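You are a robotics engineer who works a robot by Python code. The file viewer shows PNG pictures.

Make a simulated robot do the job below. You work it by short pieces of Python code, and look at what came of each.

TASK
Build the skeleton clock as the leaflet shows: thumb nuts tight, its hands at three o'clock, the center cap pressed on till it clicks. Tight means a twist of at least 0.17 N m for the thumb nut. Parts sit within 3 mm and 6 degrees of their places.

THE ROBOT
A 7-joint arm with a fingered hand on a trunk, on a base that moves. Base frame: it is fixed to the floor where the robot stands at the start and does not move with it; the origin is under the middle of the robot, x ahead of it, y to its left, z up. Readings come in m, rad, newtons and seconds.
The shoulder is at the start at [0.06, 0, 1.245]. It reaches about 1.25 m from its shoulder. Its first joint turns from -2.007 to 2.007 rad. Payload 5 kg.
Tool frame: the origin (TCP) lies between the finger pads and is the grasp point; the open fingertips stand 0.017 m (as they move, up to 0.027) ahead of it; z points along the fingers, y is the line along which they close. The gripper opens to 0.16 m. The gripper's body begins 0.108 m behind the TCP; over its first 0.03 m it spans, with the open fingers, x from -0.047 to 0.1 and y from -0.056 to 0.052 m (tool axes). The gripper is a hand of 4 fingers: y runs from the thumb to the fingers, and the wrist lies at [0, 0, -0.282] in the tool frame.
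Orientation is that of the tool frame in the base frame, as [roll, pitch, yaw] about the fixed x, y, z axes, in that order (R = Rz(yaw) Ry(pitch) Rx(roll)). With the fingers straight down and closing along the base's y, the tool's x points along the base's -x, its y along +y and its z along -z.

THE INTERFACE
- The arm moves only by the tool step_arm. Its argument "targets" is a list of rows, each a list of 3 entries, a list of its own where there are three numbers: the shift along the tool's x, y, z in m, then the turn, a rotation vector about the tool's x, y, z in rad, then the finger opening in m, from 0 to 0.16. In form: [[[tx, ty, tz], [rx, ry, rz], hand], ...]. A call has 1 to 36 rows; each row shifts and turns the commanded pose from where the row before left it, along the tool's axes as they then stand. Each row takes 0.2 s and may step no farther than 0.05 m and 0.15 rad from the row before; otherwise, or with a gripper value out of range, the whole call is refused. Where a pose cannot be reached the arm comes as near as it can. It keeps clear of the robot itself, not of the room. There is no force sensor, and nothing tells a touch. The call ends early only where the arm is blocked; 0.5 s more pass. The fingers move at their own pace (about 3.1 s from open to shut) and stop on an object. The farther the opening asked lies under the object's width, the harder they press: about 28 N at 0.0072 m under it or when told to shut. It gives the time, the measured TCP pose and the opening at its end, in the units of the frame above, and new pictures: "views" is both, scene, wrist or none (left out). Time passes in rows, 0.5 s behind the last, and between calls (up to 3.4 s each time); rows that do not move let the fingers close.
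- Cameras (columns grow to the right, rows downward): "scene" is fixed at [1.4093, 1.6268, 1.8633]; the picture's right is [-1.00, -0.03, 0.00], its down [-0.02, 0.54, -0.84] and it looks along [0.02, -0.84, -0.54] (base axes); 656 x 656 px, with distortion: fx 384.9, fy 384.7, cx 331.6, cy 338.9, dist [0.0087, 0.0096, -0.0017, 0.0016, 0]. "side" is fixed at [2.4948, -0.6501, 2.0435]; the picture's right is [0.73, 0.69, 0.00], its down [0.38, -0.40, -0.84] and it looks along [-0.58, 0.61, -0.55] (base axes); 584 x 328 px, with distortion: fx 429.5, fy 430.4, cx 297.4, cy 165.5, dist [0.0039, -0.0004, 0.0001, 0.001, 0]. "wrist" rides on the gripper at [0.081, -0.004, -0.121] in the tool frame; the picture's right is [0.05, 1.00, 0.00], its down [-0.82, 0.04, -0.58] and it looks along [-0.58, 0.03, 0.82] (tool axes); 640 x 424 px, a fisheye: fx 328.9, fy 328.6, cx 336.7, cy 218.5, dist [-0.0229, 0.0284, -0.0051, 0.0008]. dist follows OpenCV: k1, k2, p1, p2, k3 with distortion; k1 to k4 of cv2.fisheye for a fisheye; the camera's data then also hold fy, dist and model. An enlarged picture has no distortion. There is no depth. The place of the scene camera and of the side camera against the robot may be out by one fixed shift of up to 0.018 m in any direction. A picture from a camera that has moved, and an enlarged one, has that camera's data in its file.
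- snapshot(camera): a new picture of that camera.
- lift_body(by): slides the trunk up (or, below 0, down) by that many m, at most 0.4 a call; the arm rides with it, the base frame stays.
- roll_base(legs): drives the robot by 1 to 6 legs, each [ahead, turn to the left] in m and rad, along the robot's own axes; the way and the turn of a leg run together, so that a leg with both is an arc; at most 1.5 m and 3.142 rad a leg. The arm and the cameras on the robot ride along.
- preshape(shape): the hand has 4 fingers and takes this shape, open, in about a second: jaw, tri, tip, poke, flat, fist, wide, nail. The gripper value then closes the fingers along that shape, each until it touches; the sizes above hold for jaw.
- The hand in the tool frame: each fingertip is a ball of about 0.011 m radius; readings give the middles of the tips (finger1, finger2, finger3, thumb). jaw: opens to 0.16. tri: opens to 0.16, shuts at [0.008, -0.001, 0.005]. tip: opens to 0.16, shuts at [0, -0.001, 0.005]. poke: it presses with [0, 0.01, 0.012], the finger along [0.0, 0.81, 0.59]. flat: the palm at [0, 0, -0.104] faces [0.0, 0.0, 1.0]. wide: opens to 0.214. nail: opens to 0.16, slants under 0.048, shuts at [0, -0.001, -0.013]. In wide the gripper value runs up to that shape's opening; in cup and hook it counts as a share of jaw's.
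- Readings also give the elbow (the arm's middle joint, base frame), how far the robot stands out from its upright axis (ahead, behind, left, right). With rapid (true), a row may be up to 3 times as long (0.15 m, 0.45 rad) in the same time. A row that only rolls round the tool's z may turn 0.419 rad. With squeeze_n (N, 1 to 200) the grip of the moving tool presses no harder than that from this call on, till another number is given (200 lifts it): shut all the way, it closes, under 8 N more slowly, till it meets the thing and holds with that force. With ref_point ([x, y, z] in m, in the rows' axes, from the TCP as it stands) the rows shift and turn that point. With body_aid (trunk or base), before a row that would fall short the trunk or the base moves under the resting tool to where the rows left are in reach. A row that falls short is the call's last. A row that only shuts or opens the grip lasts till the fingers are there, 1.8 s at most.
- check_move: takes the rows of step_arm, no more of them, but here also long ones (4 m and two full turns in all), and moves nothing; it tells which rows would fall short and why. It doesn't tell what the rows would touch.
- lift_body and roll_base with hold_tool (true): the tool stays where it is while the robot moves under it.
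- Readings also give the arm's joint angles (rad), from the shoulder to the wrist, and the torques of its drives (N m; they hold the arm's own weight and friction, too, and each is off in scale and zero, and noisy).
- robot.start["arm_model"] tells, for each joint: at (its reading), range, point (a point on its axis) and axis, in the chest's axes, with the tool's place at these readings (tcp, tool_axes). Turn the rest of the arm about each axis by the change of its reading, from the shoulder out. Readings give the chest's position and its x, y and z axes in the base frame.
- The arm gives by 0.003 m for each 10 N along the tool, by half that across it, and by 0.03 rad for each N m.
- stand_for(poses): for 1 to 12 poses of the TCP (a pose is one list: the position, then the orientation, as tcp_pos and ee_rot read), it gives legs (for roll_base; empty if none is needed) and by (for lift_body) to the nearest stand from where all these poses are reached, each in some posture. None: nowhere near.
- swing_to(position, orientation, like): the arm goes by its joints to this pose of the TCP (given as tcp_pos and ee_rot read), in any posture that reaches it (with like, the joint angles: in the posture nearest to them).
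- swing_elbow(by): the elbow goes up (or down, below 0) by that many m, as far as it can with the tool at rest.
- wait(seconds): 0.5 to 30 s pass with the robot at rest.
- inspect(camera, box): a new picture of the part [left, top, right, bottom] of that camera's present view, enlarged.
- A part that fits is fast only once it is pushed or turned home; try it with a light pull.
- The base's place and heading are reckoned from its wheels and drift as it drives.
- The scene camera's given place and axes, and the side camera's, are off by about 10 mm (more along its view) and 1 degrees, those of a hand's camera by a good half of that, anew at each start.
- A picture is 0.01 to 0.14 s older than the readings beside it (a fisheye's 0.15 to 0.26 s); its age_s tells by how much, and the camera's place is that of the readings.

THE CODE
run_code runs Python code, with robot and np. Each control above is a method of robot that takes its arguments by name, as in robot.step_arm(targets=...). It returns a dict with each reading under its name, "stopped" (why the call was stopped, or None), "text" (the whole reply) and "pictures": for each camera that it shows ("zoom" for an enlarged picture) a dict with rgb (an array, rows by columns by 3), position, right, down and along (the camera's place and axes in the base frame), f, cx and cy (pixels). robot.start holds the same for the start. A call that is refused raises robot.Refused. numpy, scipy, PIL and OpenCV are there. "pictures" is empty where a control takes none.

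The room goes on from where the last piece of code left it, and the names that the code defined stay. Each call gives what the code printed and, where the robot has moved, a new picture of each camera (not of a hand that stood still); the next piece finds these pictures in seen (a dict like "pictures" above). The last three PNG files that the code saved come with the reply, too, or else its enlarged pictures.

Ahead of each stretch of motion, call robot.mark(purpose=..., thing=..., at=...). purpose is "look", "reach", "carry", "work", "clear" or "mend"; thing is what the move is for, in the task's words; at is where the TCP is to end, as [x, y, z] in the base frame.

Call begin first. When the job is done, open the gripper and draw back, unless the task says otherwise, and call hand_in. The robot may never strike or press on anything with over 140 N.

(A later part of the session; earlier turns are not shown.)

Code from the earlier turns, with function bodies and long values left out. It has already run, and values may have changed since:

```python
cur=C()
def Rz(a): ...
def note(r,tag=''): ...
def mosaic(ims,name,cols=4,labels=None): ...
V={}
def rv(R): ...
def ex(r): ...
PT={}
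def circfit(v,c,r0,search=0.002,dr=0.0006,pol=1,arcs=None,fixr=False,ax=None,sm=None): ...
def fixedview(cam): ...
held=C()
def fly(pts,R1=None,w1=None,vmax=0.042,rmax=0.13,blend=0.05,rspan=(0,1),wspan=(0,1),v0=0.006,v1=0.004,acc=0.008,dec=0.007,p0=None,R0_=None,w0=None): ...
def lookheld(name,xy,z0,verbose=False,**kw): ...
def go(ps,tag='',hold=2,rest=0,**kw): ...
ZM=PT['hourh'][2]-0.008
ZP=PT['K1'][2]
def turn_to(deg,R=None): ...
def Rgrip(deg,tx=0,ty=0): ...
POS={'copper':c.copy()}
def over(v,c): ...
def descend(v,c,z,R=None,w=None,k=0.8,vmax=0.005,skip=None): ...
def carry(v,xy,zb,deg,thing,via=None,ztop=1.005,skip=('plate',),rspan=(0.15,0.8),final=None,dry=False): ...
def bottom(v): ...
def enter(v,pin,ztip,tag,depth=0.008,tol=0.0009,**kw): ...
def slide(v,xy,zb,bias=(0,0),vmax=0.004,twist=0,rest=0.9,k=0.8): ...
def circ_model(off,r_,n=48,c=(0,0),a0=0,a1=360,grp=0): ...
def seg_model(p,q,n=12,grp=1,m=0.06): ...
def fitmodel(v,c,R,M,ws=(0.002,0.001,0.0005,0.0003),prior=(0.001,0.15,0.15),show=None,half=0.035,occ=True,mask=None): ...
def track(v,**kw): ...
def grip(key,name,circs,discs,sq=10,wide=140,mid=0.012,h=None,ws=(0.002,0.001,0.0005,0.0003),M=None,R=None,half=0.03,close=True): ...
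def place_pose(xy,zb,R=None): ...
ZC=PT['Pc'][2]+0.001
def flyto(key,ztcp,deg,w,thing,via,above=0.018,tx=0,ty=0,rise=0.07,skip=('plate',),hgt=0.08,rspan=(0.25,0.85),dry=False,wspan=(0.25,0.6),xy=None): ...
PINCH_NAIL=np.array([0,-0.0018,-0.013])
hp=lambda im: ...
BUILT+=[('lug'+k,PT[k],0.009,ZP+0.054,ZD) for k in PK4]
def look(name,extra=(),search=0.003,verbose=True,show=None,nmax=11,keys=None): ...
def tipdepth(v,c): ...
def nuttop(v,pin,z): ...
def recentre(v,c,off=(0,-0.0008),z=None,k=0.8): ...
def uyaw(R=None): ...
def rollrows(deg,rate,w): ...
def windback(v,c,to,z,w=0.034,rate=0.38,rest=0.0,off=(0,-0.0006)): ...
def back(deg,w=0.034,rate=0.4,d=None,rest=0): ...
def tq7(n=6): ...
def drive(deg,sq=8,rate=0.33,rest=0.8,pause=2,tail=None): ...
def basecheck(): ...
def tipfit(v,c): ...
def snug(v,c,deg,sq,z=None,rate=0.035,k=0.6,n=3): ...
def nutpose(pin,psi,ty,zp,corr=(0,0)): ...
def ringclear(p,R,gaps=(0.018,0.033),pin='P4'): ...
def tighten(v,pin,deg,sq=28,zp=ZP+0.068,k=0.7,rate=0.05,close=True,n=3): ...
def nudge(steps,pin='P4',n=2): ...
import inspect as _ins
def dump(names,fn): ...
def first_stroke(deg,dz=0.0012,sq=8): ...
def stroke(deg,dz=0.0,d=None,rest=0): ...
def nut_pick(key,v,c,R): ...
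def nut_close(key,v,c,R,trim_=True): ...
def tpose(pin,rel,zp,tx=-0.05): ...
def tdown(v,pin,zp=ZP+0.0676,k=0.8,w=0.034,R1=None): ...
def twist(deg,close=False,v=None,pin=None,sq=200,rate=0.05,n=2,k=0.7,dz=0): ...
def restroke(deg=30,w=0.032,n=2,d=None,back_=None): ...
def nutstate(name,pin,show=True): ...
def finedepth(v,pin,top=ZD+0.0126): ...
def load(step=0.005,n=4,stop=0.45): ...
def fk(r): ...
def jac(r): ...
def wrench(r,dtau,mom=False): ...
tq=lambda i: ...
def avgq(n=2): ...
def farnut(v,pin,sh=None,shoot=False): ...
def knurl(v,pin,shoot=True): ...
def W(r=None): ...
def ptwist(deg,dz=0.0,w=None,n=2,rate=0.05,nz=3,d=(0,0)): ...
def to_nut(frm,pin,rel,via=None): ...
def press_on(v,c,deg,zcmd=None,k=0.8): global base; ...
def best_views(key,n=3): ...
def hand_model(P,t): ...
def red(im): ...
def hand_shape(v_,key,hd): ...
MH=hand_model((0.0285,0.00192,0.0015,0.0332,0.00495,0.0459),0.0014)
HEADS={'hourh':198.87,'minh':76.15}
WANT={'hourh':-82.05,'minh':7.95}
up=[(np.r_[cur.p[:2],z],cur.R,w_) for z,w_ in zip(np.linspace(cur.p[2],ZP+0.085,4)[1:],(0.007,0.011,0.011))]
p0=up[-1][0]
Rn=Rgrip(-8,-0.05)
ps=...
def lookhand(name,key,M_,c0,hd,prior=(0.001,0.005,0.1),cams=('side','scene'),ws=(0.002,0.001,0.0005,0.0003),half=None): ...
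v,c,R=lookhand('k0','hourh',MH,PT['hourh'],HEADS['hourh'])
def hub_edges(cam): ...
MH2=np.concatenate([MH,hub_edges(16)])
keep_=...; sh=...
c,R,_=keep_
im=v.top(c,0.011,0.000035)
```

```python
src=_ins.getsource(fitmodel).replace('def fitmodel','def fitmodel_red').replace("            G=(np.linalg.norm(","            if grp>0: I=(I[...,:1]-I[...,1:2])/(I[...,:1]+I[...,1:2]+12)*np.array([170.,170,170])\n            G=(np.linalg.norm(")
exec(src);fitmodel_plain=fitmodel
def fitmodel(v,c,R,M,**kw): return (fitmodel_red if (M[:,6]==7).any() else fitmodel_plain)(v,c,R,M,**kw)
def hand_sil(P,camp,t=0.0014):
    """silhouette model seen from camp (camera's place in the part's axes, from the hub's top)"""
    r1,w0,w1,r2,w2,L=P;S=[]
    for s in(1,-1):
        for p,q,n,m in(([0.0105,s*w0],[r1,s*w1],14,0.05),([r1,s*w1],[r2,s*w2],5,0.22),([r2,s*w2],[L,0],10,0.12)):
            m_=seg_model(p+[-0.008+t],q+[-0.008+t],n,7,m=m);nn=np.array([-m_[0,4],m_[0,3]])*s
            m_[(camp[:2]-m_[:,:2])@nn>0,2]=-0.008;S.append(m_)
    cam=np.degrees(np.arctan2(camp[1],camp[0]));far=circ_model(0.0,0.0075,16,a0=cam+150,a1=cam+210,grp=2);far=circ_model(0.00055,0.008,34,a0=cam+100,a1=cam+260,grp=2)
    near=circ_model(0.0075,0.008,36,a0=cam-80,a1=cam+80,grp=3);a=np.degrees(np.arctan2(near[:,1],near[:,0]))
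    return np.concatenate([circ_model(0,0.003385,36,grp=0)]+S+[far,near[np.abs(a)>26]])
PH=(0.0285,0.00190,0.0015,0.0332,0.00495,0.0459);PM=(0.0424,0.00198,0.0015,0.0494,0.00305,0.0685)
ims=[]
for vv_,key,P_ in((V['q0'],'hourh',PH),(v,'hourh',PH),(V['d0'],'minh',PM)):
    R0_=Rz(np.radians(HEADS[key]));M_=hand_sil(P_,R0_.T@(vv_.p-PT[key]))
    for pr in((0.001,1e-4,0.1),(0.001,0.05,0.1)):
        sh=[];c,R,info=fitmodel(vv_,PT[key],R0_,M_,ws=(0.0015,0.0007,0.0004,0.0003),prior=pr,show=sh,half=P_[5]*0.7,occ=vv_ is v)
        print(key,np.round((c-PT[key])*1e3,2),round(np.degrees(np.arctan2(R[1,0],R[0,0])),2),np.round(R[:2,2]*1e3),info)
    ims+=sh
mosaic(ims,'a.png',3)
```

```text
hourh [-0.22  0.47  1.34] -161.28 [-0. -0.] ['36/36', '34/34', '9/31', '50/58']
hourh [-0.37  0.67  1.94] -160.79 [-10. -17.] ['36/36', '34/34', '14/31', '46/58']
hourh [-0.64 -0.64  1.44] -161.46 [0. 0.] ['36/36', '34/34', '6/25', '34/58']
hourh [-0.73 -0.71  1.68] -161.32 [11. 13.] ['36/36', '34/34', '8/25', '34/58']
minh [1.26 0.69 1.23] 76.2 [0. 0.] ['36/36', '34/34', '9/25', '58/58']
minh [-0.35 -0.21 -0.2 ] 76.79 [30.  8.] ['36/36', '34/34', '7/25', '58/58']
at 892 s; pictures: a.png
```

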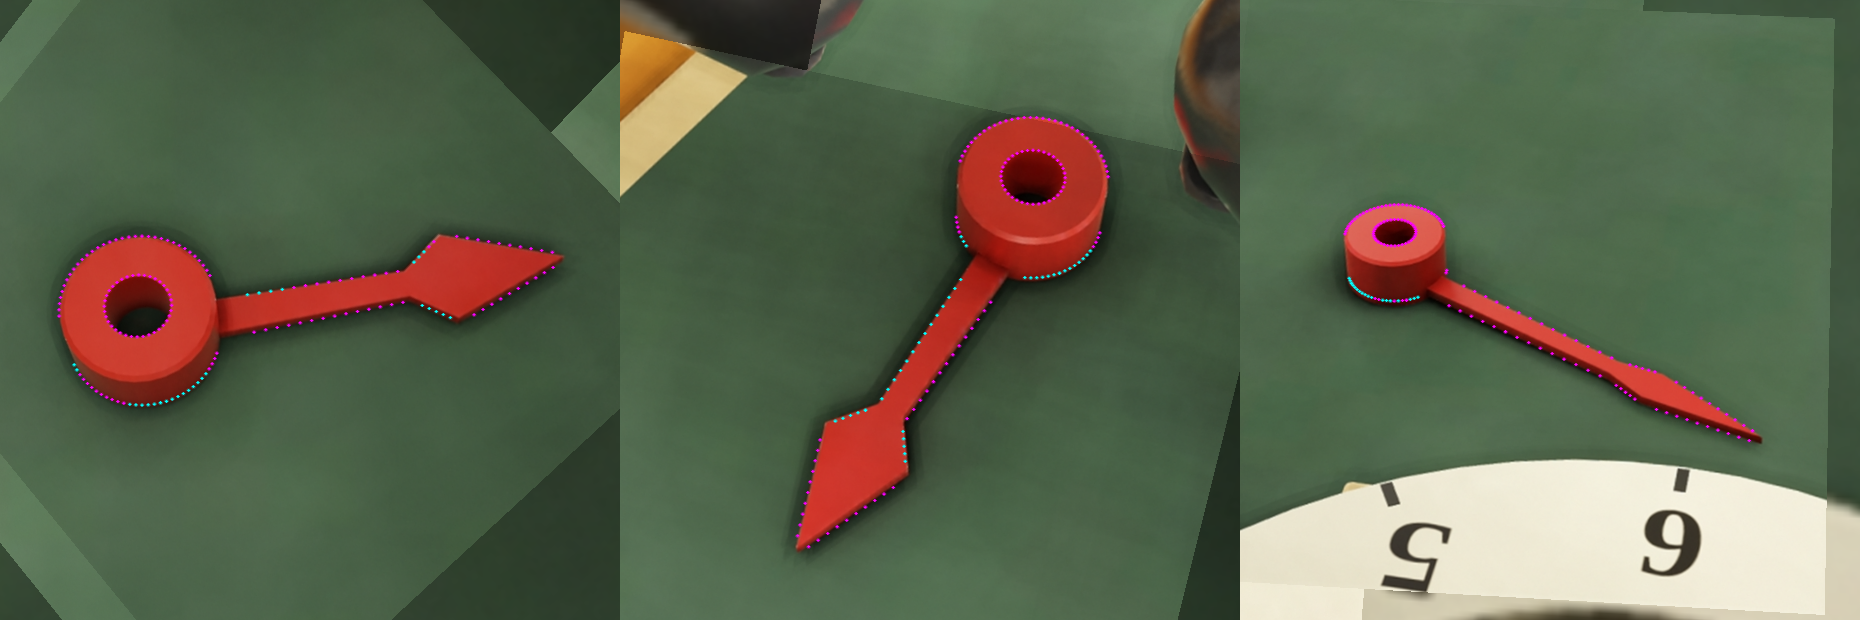

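```python
s2=src.replace('x=np.zeros(6)','x=np.zeros(7)').replace('ex(x[3:])@R0_','ex(x[3:6])@R0_').replace("x[5]/prior[2]*0.3,((X-v.p)*n).sum(1)/max(px,w/6)]","x[5]/prior[2]*0.3,(((X-v.p)*n).sum(1)+x[6]*(M[ok,6]>0))/max(px,w/6)*np.where(M[ok,6]==0,1.5,1)]").replace("x_scale=[1e-3]*3+[0.02]*3","x_scale=[1e-3]*3+[0.02]*3+[1e-4]").replace("    if show is not None:","    info.append('bleed %.2f'%(x[6]*1e3))\n    if show is not None:")
exec(s2)
_hs=hand_sil
def hand_sil(P,camp,t=0.0014):
    M_=_hs(P,camp,t);f=(M_[:,6]==7)&(M_[:,1]>0);M_[f,3:6]*=-1;M_[M_[:,6]==3,2]=-0.0073;return M_
ims=[]
for vv_,key,P_ in((V['q0'],'hourh',PH),(v,'hourh',PH),(V['d0'],'minh',PM)):
    R0_=Rz(np.radians(HEADS[key]));M_=hand_sil(P_,R0_.T@(vv_.p-PT[key]))
    for pr in((0.001,1e-4,0.1),(0.001,0.05,0.1)):
        sh=[];c,R,info=fitmodel(vv_,PT[key],R0_,M_,ws=(0.0015,0.0007,0.0005,0.0005),prior=pr,show=sh,half=P_[5]*0.7,occ=vv_ is v)
        print(key,np.round((c-PT[key])*1e3,2),round(np.degrees(np.arctan2(R[1,0],R[0,0])),2),np.round(R[:2,2]*1e3),info)
    ims+=sh
mosaic(ims,'a.png',3)
```

```text
hourh [ 0.03 -0.1  -0.19] -161.28 [ 0. -0.] ['36/36', '34/34', '9/31', '57/58', 'bleed -0.12']
hourh [ 0.01 -0.05 -0.05] -161.1 [  3. -13.] ['36/36', '34/34', '13/31', '52/58', 'bleed -0.13']
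hourh [ 0.11  0.11 -0.3 ] -161.43 [0. 0.] ['36/36', '34/34', '7/25', '57/58', 'bleed -0.15']
hourh [-0.01 -0.01 -0.01] -161.24 [13.  6.] ['36/36', '33/34', '9/25', '57/58', 'bleed -0.15']
minh [-0.67 -0.35 -0.48] 76.2 [0. 0.] ['36/36', '34/34', '8/25', '58/58', 'bleed -0.11']
minh [-1.69 -0.9  -1.36] 77.06 [13. 15.] ['36/36', '34/34', '8/25', '58/58', 'bleed -0.12']
at 892 s; pictures: a.png
```

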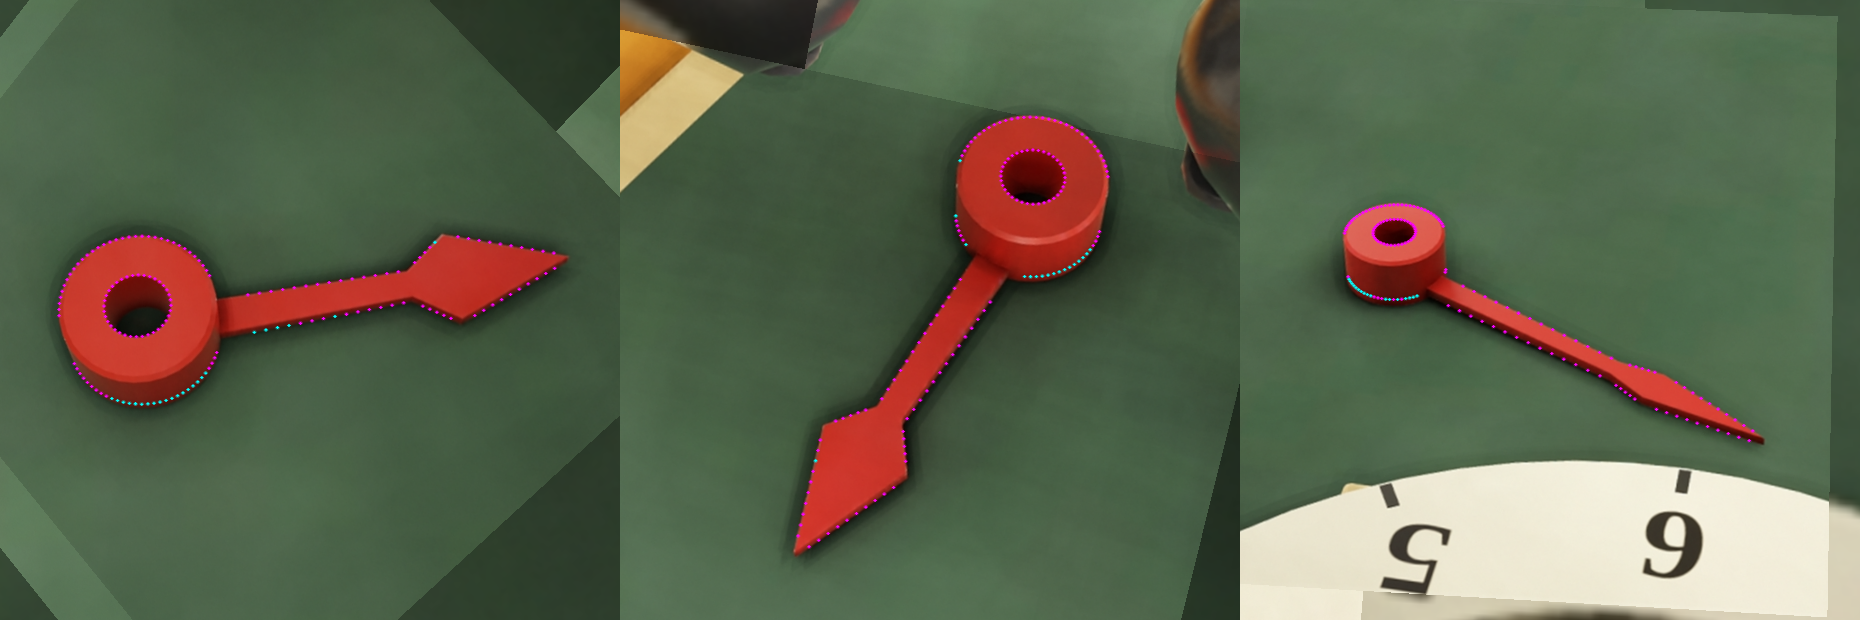

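```python
_hs2=hand_sil
def hand_sil(P,camp,t=0.0014):
    M_=_hs2(P,camp,t);M_[M_[:,6]==3,2]=-0.0079;return M_
WS=(0.0015,0.0007,0.0005,0.0005)
def lookhand(name,P_,c0,hd,prior=(0.001,1e-4,0.1),cams=('side','scene'),ws=WS,v=None):
    R0_=Rz(np.radians(hd));L=P_[5]
    if v is None: v=look(name,extra=[c0],verbose=False)
    v.shoot(c0,100);v.shoot(c0+R0_@[L*0.62,0,-0.0066],140 if L<0.05 else 190);sh=[];M_=hand_sil(P_,R0_.T@(v.p-c0))
    c,R,info=fitmodel(v,c0,R0_,M_,ws=ws,show=sh,half=L*0.8,prior=prior)
    print('  hub seen at',np.round((c-c0)*1e3,2),'heading',round(np.degrees(np.arctan2(R[1,0],R[0,0])),2),'tilt',np.round(R[:2,2]*1e3),info,'landmarks',len(v.obs),'tcp over hub bottom',round((v.tp[2]-c[2]+0.008)*1e3,2))
    for cam in cams:
        f=fixedview(cam);f.shoot(c);sh.append(f.virt(c,0.05,620))
    mosaic(sh,'a.png',3);return v,c,R,M_
R0_=Rz(np.radians(199));c,R,info=fitmodel(v,PT['hourh'],R0_,hand_sil(PH,R0_.T@(v.p-PT['hourh'])),ws=WS,prior=(0.001,1e-4,0.1));print(info,(c-PT['hourh'])*1e3)
PINCH=np.array([0,-0.0018,-0.007])
r=descend(v,c,c[2]-0.008+0.0072,w=0.026)
v,c,R,M_=lookhand('k1',PH,c,198.7);over(v,c);print(v.read['fingertips'])
```

```text
['36/36', '34/34', '15/25', '57/58', 'bleed -0.15'] [ 0.0869  0.0761 -0.2531]
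t 894.7 tcp [0.8705 0.3375 0.8523] err mm [ 1.1 -0.6  0.3] rot err mrad [1.3 1.3 1.1] w 0.0267 tq [-0.45, -44.46, 8.09, -8.69, 0.21, 0.28, 0.11]
  hub seen at [ 0.17  0.17 -0.27] heading -161.35 tilt [0. 0.] ['36/36', '34/34', '13/25', '58/58', 'bleed -0.15'] landmarks 1 tcp over hub bottom 0.94
part off the pinch (tool x,y) mm [-0.32  0.47] pinch over top -0.23 balls (read) over top [6.7 5. ] tilt [-47.7  64.8]
[[0.0307, 0.1235, -0.0142], [0.0002, 0.0235, -0.0119], [-0.0303, 0.1221, -0.012], [-0.0003, -0.0265, -0.0142]]
at 895 s; pictures: scene, wrist, side, a.png
```

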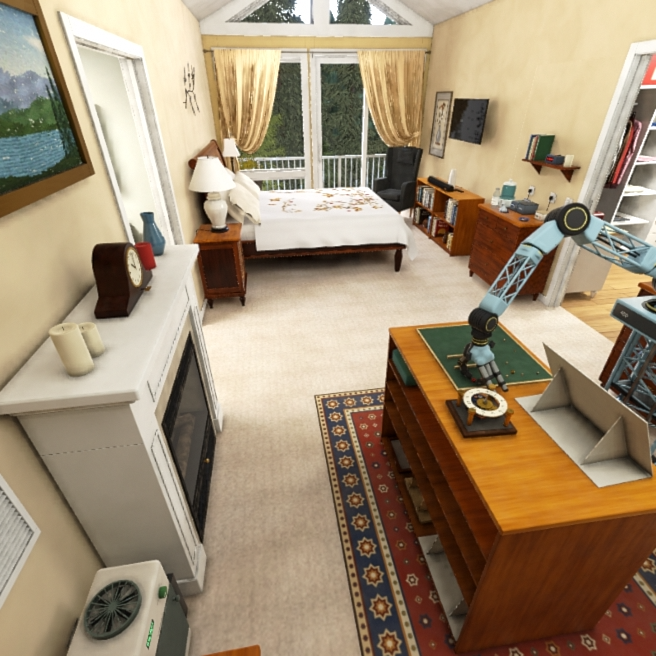

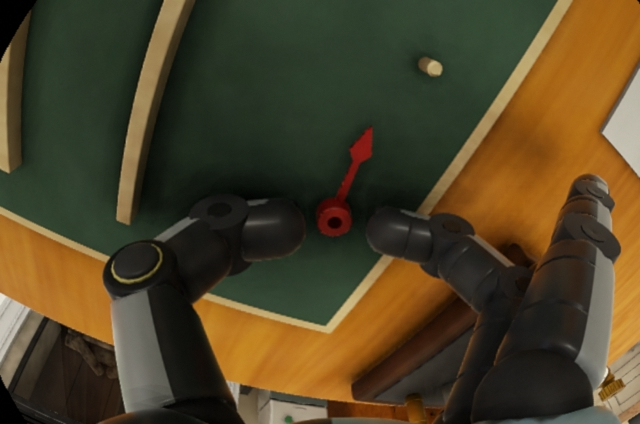

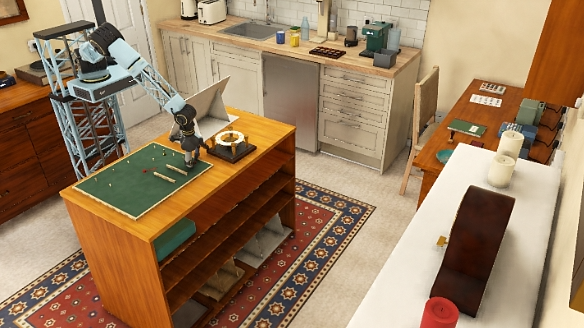

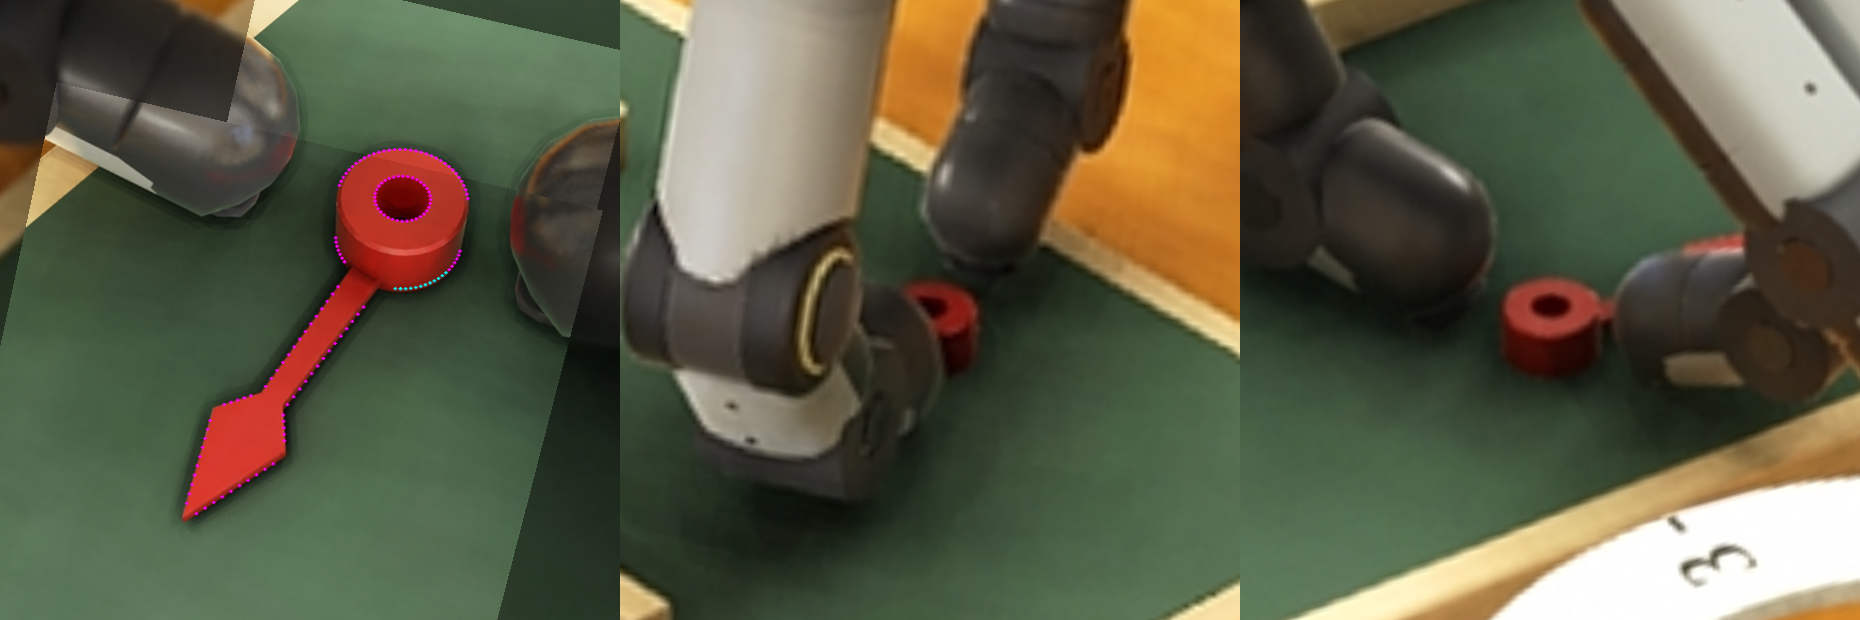

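```python
_track0=track
def track(v,show=None,**kw):
    if getattr(held,'P',None) is None: return _track0(v,show=show,**kw)
    c0=v.tp+v.tR@held.c;R0_=v.tR@held.R;L=held.P[5];v.shoot(c0+R0_@[L*0.62,0,-0.0066],150 if L<0.05 else 200);best=None
    for dy,dp,dx in ((0,0,0),(0,0,0.0012),(0,0,-0.0012),(0.06,0,0),(-0.06,0,0),(0,0.08,0),(0,-0.08,0),(0.13,0,0),(-0.13,0,0)):
        Rq=R0_@ex([0,dp,dy]);M_=hand_sil(held.P,Rq.T@(v.p-c0));c,R,info=fitmodel(v,c0+v.tR@[0,dx,0],Rq,M_,ws=WS,prior=(0.001,0.1,0.15))
        fr=[np.array(i.split('/'),float) for i in info[:-1]];sc=fr[0][0]*1.5+fr[1][0]+fr[3][0]
        if best is None or sc>best[0]+1: best=(sc,c,R)
        if fr[0][0]>=0.93*fr[0][1] and fr[3][0]>=0.88*fr[3][1]: break
    M_=hand_sil(held.P,best[2].T@(v.p-best[1]));c,R,info=fitmodel(v,best[1],best[2],M_,ws=(0.0005,0.0005),prior=(0.001,0.1,0.15),show=show,half=L*0.8)
    ct,Rt=v.tR.T@(c-v.tp),v.tR.T@R
    print('  held: moved',np.round((ct-held.c)*1e3,2),'turned mrad',np.round(rv(Rt@held.R.T)*1e3,1),info,'heading',round(np.degrees(np.arctan2(R[1,0],R[0,0])),2));held.c,held.R,held.a=ct,Rt,Rt[:,2]
def hand_close(key,name,P_,v,c,R,M_,dz=0.0008):
    POS[key]=c.copy();held.P=P_;held.head=WANT[key];p=cur.p-[0,0,dz]
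    r=go([(p,cur.R,cur.w),(p,cur.R,0.0)],'close',hold=0,rest=0.8,squeeze_n=5);print(r['fingertips'])
    return grip(key,name,None,[(0,0.008),(0.007,0.008)],sq=5,wide=100,mid=0.002,h=0.008,M=M_,R=R,half=0.04,close=False)
v=hand_close('hourh','k2',PH,v,c,R,M_)
```

```text
t 897.3 tcp [0.8705 0.3376 0.8524] err mm [ 1.1 -0.5  1.2] rot err mrad [14.8  4.7  1.1] w 0.0079 tq [0.49, -41.18, 5.89, -8.3, -0.35, 0.34, 0.09]
[[0.0295, 0.1104, -0.0031], [-0.0001, 0.0116, -0.0113], [-0.0308, 0.1133, -0.0071], [-0.0003, -0.0191, -0.0134]]
  held: moved [ 0.5  -1.36  0.72] turned mrad [ 3.2  2.8 92.6] ['33/33', '10/10', '9/20', '58/58', 'bleed -0.15'] heading -166.62
bottom off axis mm [ 0.27 -1.4 ] height over seat -1.37 tilt mrad [8.2 8.7]
  top in tool [ 0.67 -2.46 -6.44]
at 897 s; pictures: scene, wrist, side, a.png
```

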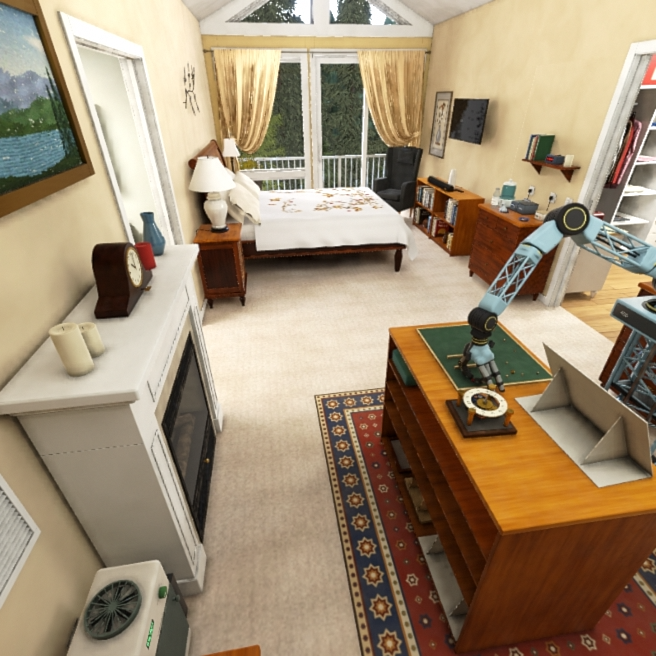

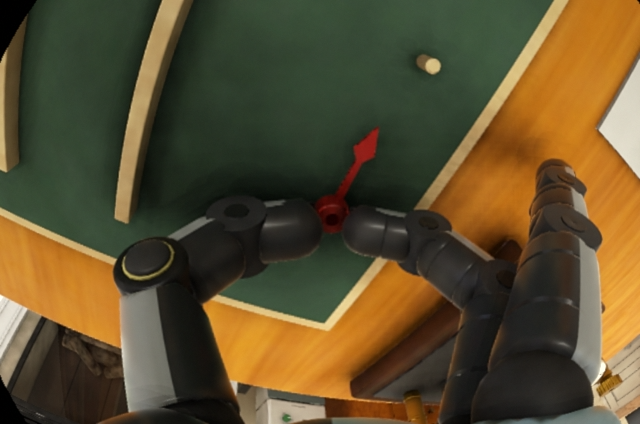

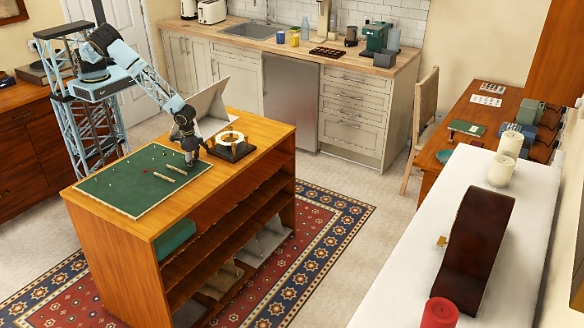

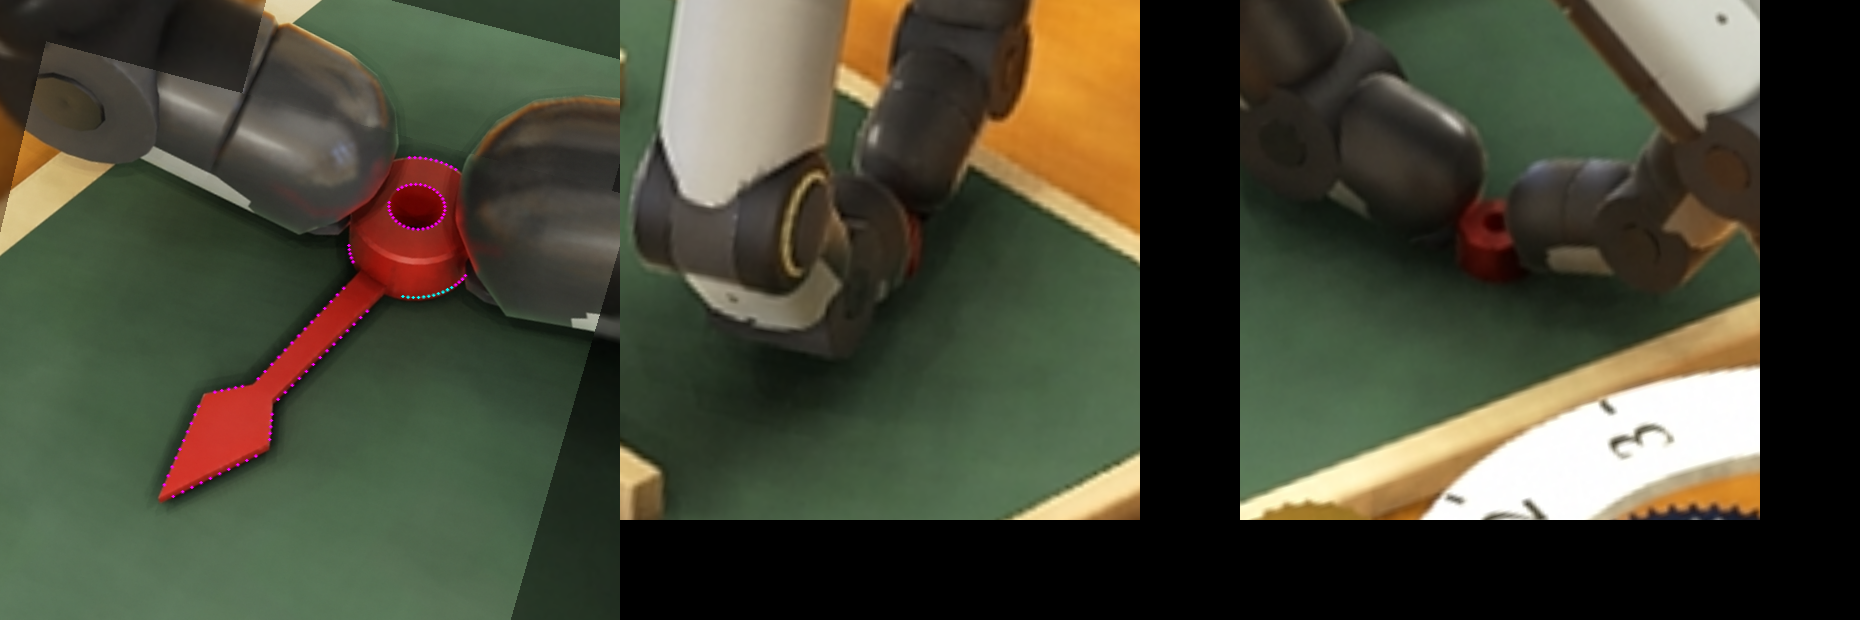

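```python
ZH1=ZP+0.0613
robot.mark(purpose='carry',thing='hour hand',at=list(place_pose(PT['Pc'],ZH1)[0]))
r=go([(cur.p+[0,0,z],cur.R,0.0) for z in(0.002,0.006,0.012,0.018,0.022)],'lift',hold=0,rest=0.8);print(r['fingertips'])
v=lookheld('k3',POS['hourh'],ZM);print(held.c*1e3)
```

```text
t 899.5 tcp [0.8693 0.3382 0.8726] err mm [-0.1  0.1 -0.6] rot err mrad [ 1.1 -0.1 -1.9] w 0.0068 tq [-0.45, -43.68, 8.74, -8.97, 0.21, 0.3, 0.11]
[[0.0299, 0.1014, 0.0023], [-0.0001, 0.0116, -0.0113], [-0.0299, 0.101, 0.0016], [-0.0003, -0.0182, -0.0141]]
  held: moved [ 0.15 -0.18  0.51] turned mrad [-22.9  10.2   5.3] ['28/33', '8/8', '11/22', '56/58', 'bleed -0.09'] heading -166.95
bottom off axis mm [-1.32 -1.6 ] height over seat 18.7 tilt mrad [26.2  8.5]
  landmarks 0 top off axis [-1.11 -1.53]
[ 0.8239 -2.6388 -5.9304]
at 900 s; pictures: scene, wrist, side, a.png
```

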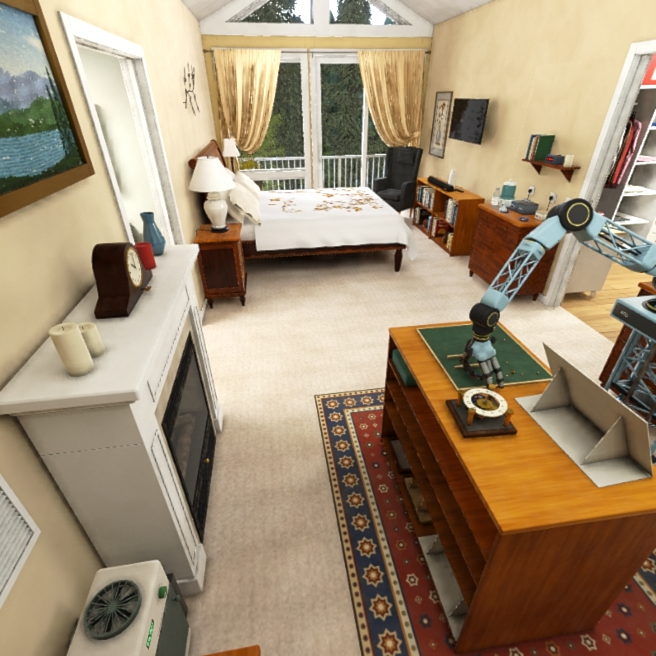

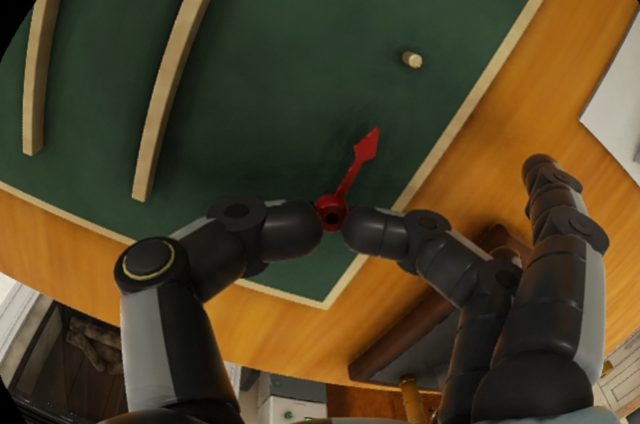

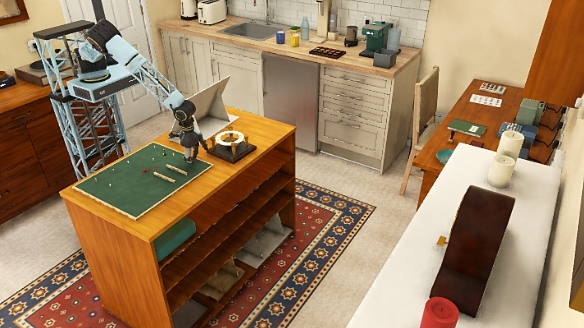

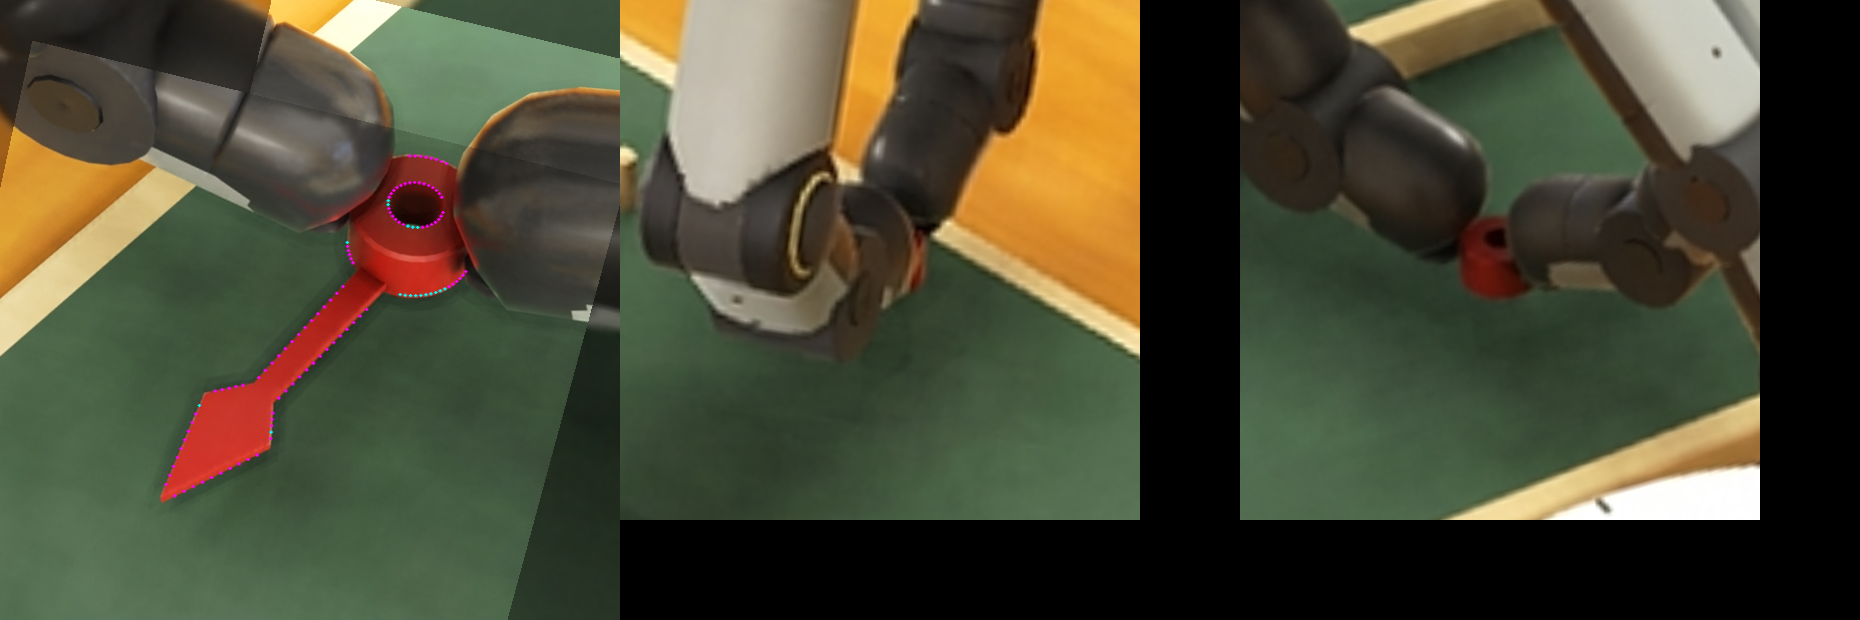

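```python
r=carry(v,PT['Pc'],ZC+0.006,119,'hour hand',via=[[0.885,0.44,0.992]],ztop=0.975,rspan=(0.2,0.88),final=place_pose(PT['Pc'],ZH1)[0])
v=lookheld('k4',PT['Pc'],ZC);print(held.c*1e3,v.read['fingertips'])
```

```text
rows 19 least clearance mm 8.0 base row 0 leaflet 88
every row is in reach
t 905.2 tcp [0.8988 0.5486 0.962 ] err mm [ 2.4 -0.2 -1.1] rot err mrad [-3.7 -3.2 -4.6] w 0.0068 tq [-0.21, -46.88, 13.55, -9.39, 0.15, 0.4, 0.1]
[0.243, 1.148, 0.841, 1.267, -0.817, 1.161, -2.796]
  dial fix 156/506 change [-0.02  0.04  0.04 -0.33 -0.15 -0.06] sd [0.07 0.07 0.09] points {'P1': 0.5, 'Bblue': 1.1, 'P4': 1.0, 'Bescape': 1.4, 'TPe': 0.1, 'P11': 0.4, 'Bcopper': 0.2, 'TPk': 0.2, 'P8': 0.6} true-cmd [0.87 0.11 0.13]
  held: moved [ 0.6  -0.1  -0.81] turned mrad [-17.7   9.3  -1.7] ['29/33', '8/8', '12/23', '48/58', 'bleed 0.04'] heading -82.14
bottom off axis mm [ 1.24 -0.5 ] height over seat 6.93 tilt mrad [ 5.7 20.4]
  landmarks 9 top off axis [ 1.29 -0.34]
[ 1.4288 -2.7419 -6.742 ] [[0.0297, 0.0998, 0.0022], [-0.0001, 0.0116, -0.0113], [-0.0299, 0.101, 0.0016], [-0.0003, -0.0182, -0.0141]]
at 905 s; pictures: scene, wrist, side, a.png
```

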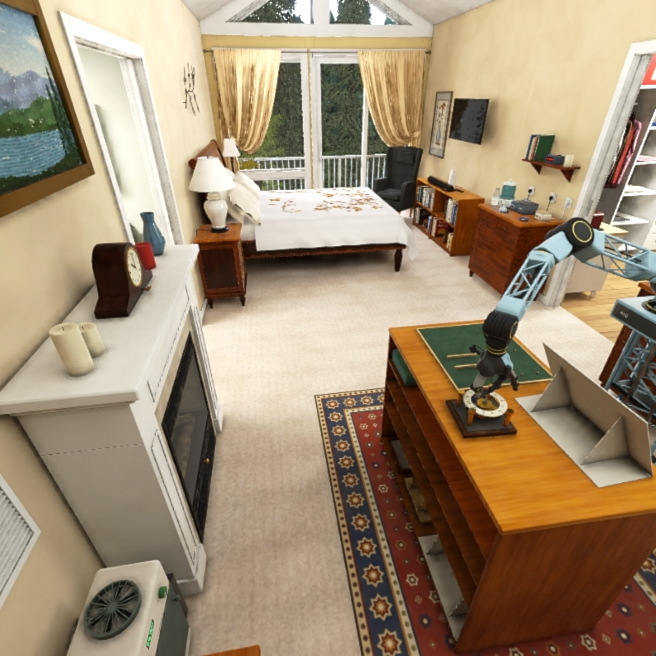

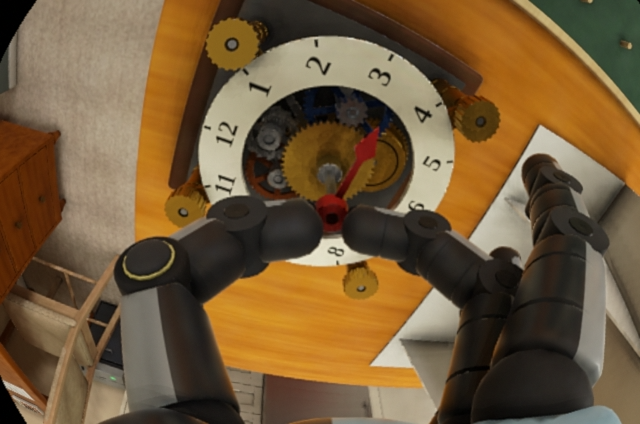

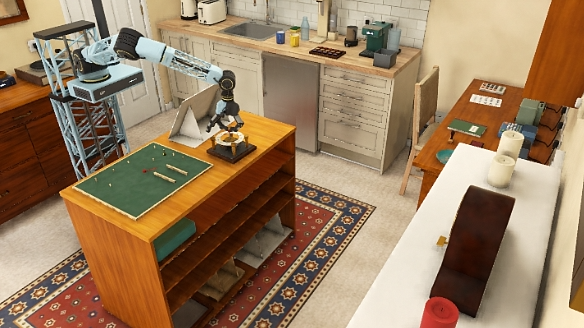

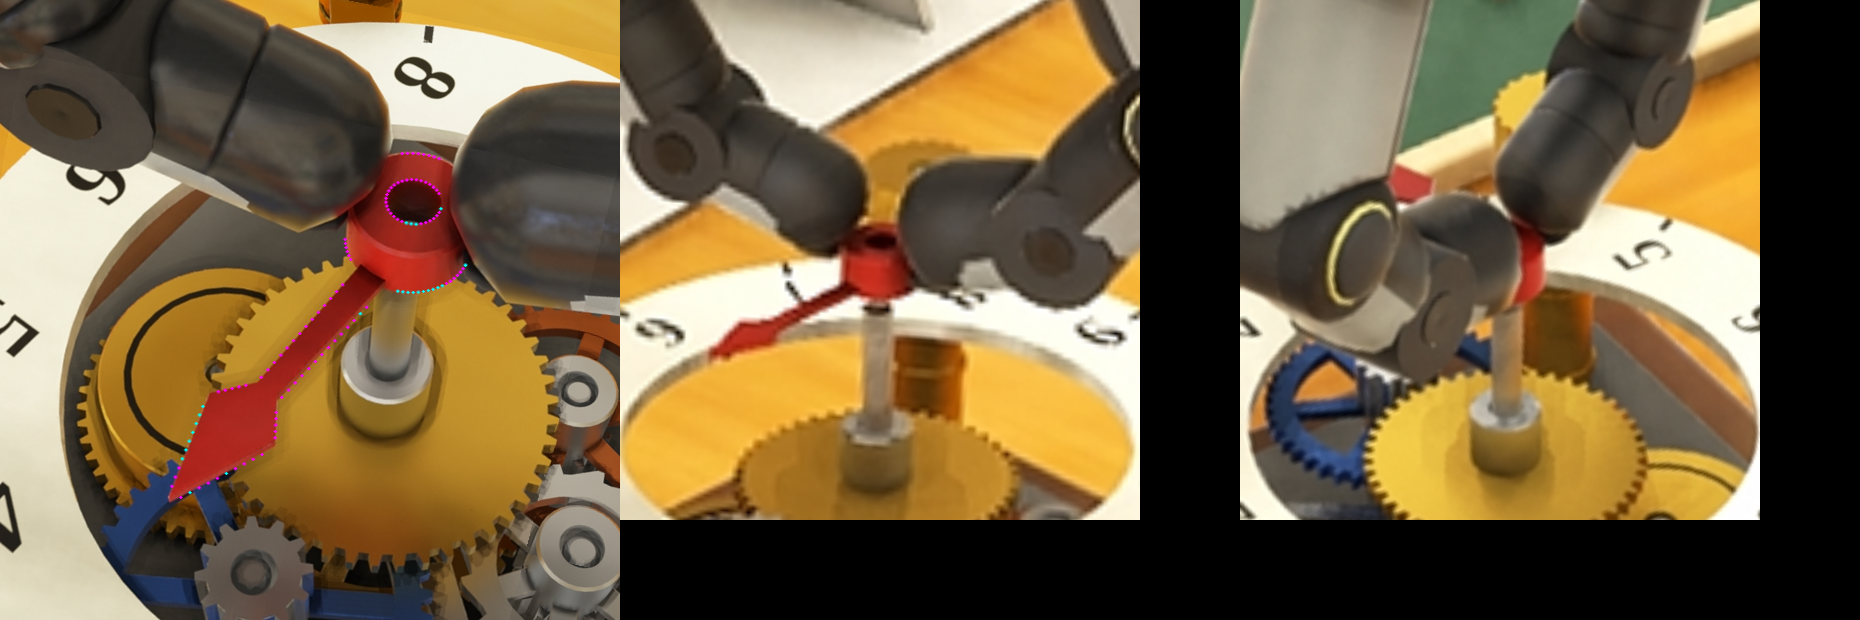

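```python
_track1=track
def track(v,show=None,**kw):
    if getattr(held,'P',None) is None: return _track0(v,show=show,**kw)
    c_old=held.c.copy();_track1(v,show=show,**kw);o_=v.tR.T@(v.p-v.tp);u=held.c-o_;d1=np.linalg.norm(u);d0=np.linalg.norm(c_old-o_)
    if abs(d1-d0)<0.0018: held.c=o_+u/d1*(d0+0.25*(d1-d0))
o_=v.tR.T@(v.p-v.tp);u=held.c-o_;held.c=held.c+u/np.linalg.norm(u)*0.0006;print(held.c*1e3)
v=enter(v,'Pc',ZC,'k5',depth=0.008,tol=0.0009);print(held.c*1e3,v.read['fingertips'])
```

```text
[ 1.0804 -2.7271 -6.2538]
t 907.4 tcp [0.8963 0.5486 0.9593] err mm [-0.1 -0.4  0.1] rot err mrad [4.3 4.5 1.8] w 0.0068 tq [-0.08, -46.7, 13.88, -9.19, 0.19, 0.38, 0.09]
  dial fix 137/491 change [-0.03  0.03  0.03 -0.21 -0.33  0.  ] sd [0.06 0.06 0.08] points {'P1': 0.7, 'Bblue': 0.8, 'P4': 0.5, 'Bescape': 1.5, 'TPe': 0.3, 'P11': 0.6, 'Bcopper': 0.2, 'TPk': 0.3, 'P8': 0.4} true-cmd [-0.25 -0.24  0.16]
  held: moved [ 0.16 -0.03 -0.18] turned mrad [ 1.2 -2.8  2.5] ['28/33', '8/8', '12/23', '47/58', 'bleed 0.04'] heading -82.0
bottom off axis mm [-0.06 -0.27] height over seat 2.68 tilt mrad [ 4.4 -5.8]
  landmarks 9 top off axis [-0.02 -0.31]
t 909.8 tcp [0.8967 0.548  0.9484] err mm [ 0.5 -0.9 -0.3] rot err mrad [ 2.3  0.9 -1.7] w 0.0064 tq [0.09, -46.77, 13.39, -9.16, 0.05, 0.5, 0.09]
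  dial fix 116/476 change [-0.02  0.02  0.01 -0.06 -0.25 -0.04] sd [0.04 0.05 0.07] points {'P1': 0.7, 'TPc': 0.5, 'P4': 0.5, 'Bescape': 1.1, 'TPe': 0.3, 'P11': 0.2, 'Bcopper': 0.3, 'TPk': 0.2, 'P8': 0.4, 'Bblue': 1.1} true-cmd [ 0.29 -0.7  -0.51]
  held: moved [ 0.03 -0.39  0.25] turned mrad [-65.8  13.2   2.3] ['27/35', '9/9', '13/24', '36/58', 'bleed 0.01'] heading -81.91
bottom off axis mm [ 0.26 -1.03] height over seat -8.66 tilt mrad [54.7 38.6]
  landmarks 10 top off axis [ 0.69 -0.72]
[ 1.2402 -3.1471 -6.149 ] [[0.0297, 0.0998, 0.0022], [-0.0001, 0.0116, -0.0113], [-0.0302, 0.1007, 0.003], [-0.0002, -0.019, -0.0126]]
at 910 s; pictures: scene, wrist, side, a.png
```

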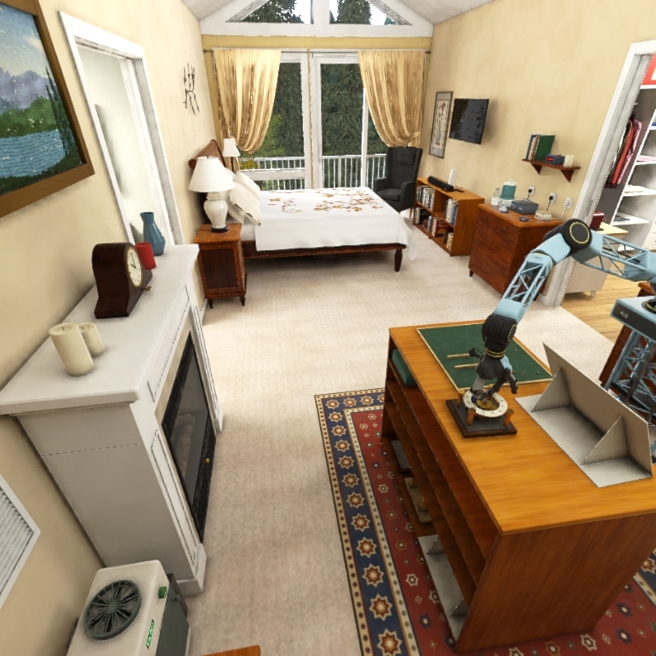

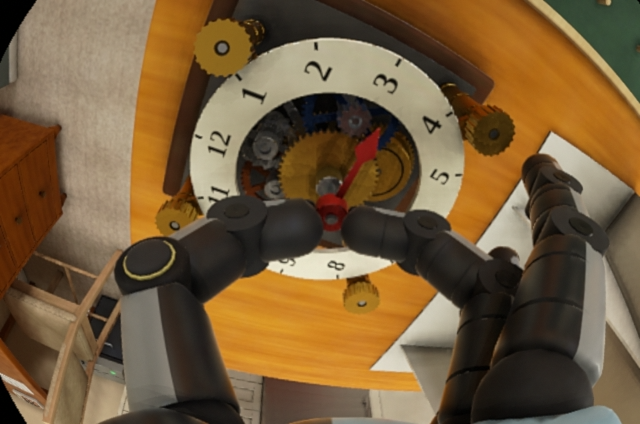

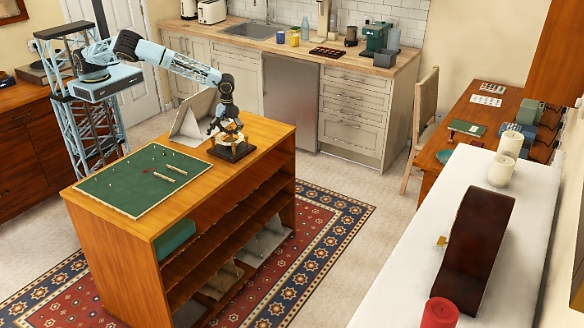

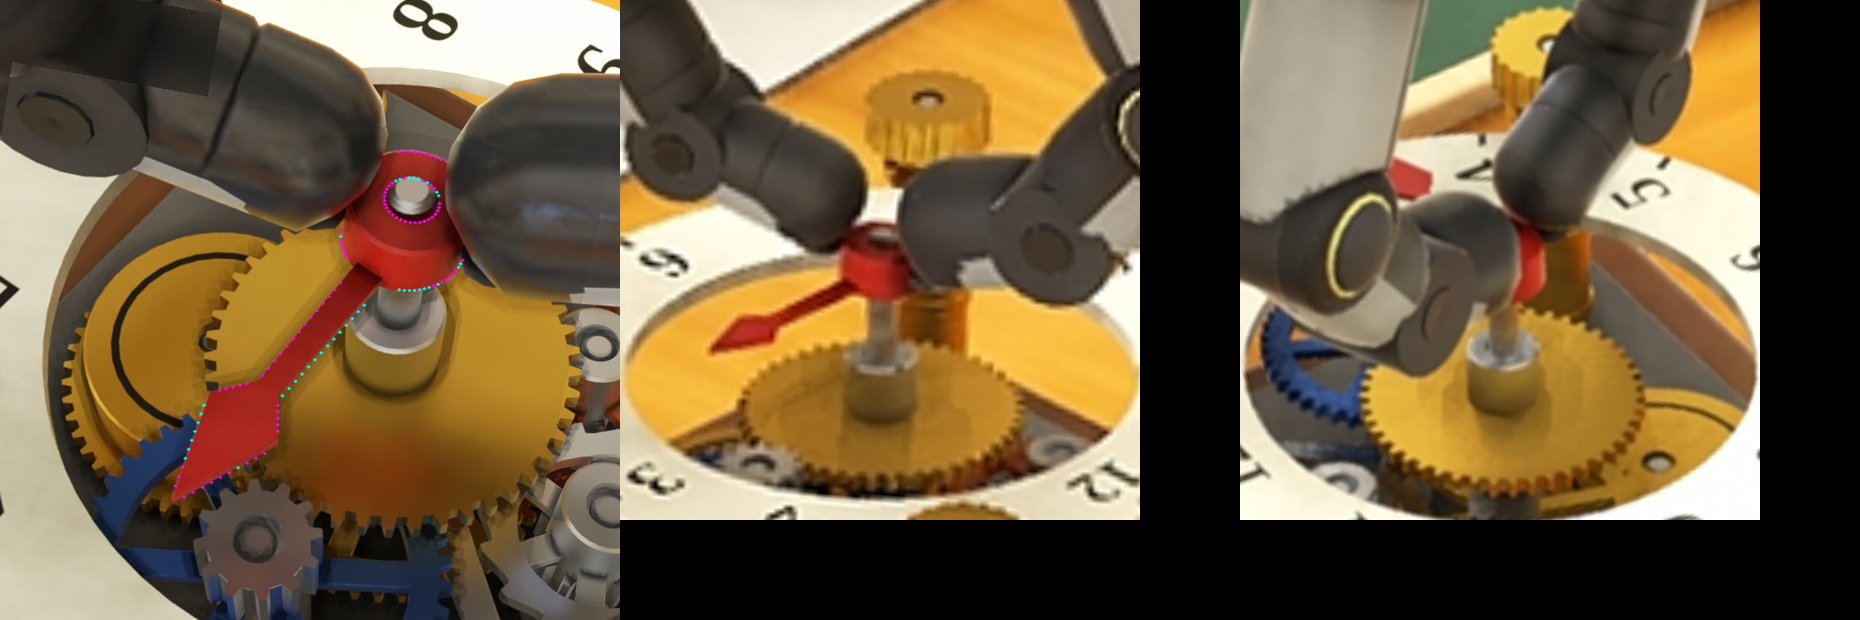

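```python
held.R=v.tR.T@Rz(np.radians(-82.0));held.a=held.R[:,2].copy();held.c=np.array([0.0011,-0.0028,-0.0062])
print(bottom(v)-PT['Pc'])
r=slide(v,PT['Pc'],ZH1+0.0008,vmax=0.004)
print(r['fingertips'])
v=lookheld('k6',PT['Pc'],ZH1)
```

```text
[ 0.0003 -0.0008 -0.0076]
t 912.3 tcp [0.8969 0.55   0.9312] err mm [0.7 1.1 0.3] rot err mrad [ 2.2  0.9 -1.7] w 0.0071 tq [-1.08, -46.07, 14.26, -8.7, 0.35, 0.02, 0.1]
[[0.0297, 0.0998, 0.0022], [-0.0001, 0.0116, -0.0113], [-0.0302, 0.1007, 0.003], [-0.0005, -0.0183, -0.0147]]
  dial fix 93/524 change [-0.02  0.02  0.01  0.35 -0.16  0.04] sd [0.04 0.04 0.08] points {'P1': 0.4, 'TPc': 0.4, 'Pc': 0.2, 'Bblue': 0.7, 'P4': 0.1, 'P8': 0.4, 'TPb': 0.6} true-cmd [0.21 0.42 1.36]
  held: moved [0.09 0.13 0.21] turned mrad [-56.8  61.9  -4.8] ['13/36', '0/8', '15/25', '38/58', 'bleed -0.11'] heading -81.32
bottom off axis mm [ 0.08 -0.57] height over seat 2.05 tilt mrad [17.9 80.8]
  landmarks 7 top off axis [0.23 0.08]
at 912 s; pictures: scene, wrist, side, a.png
```

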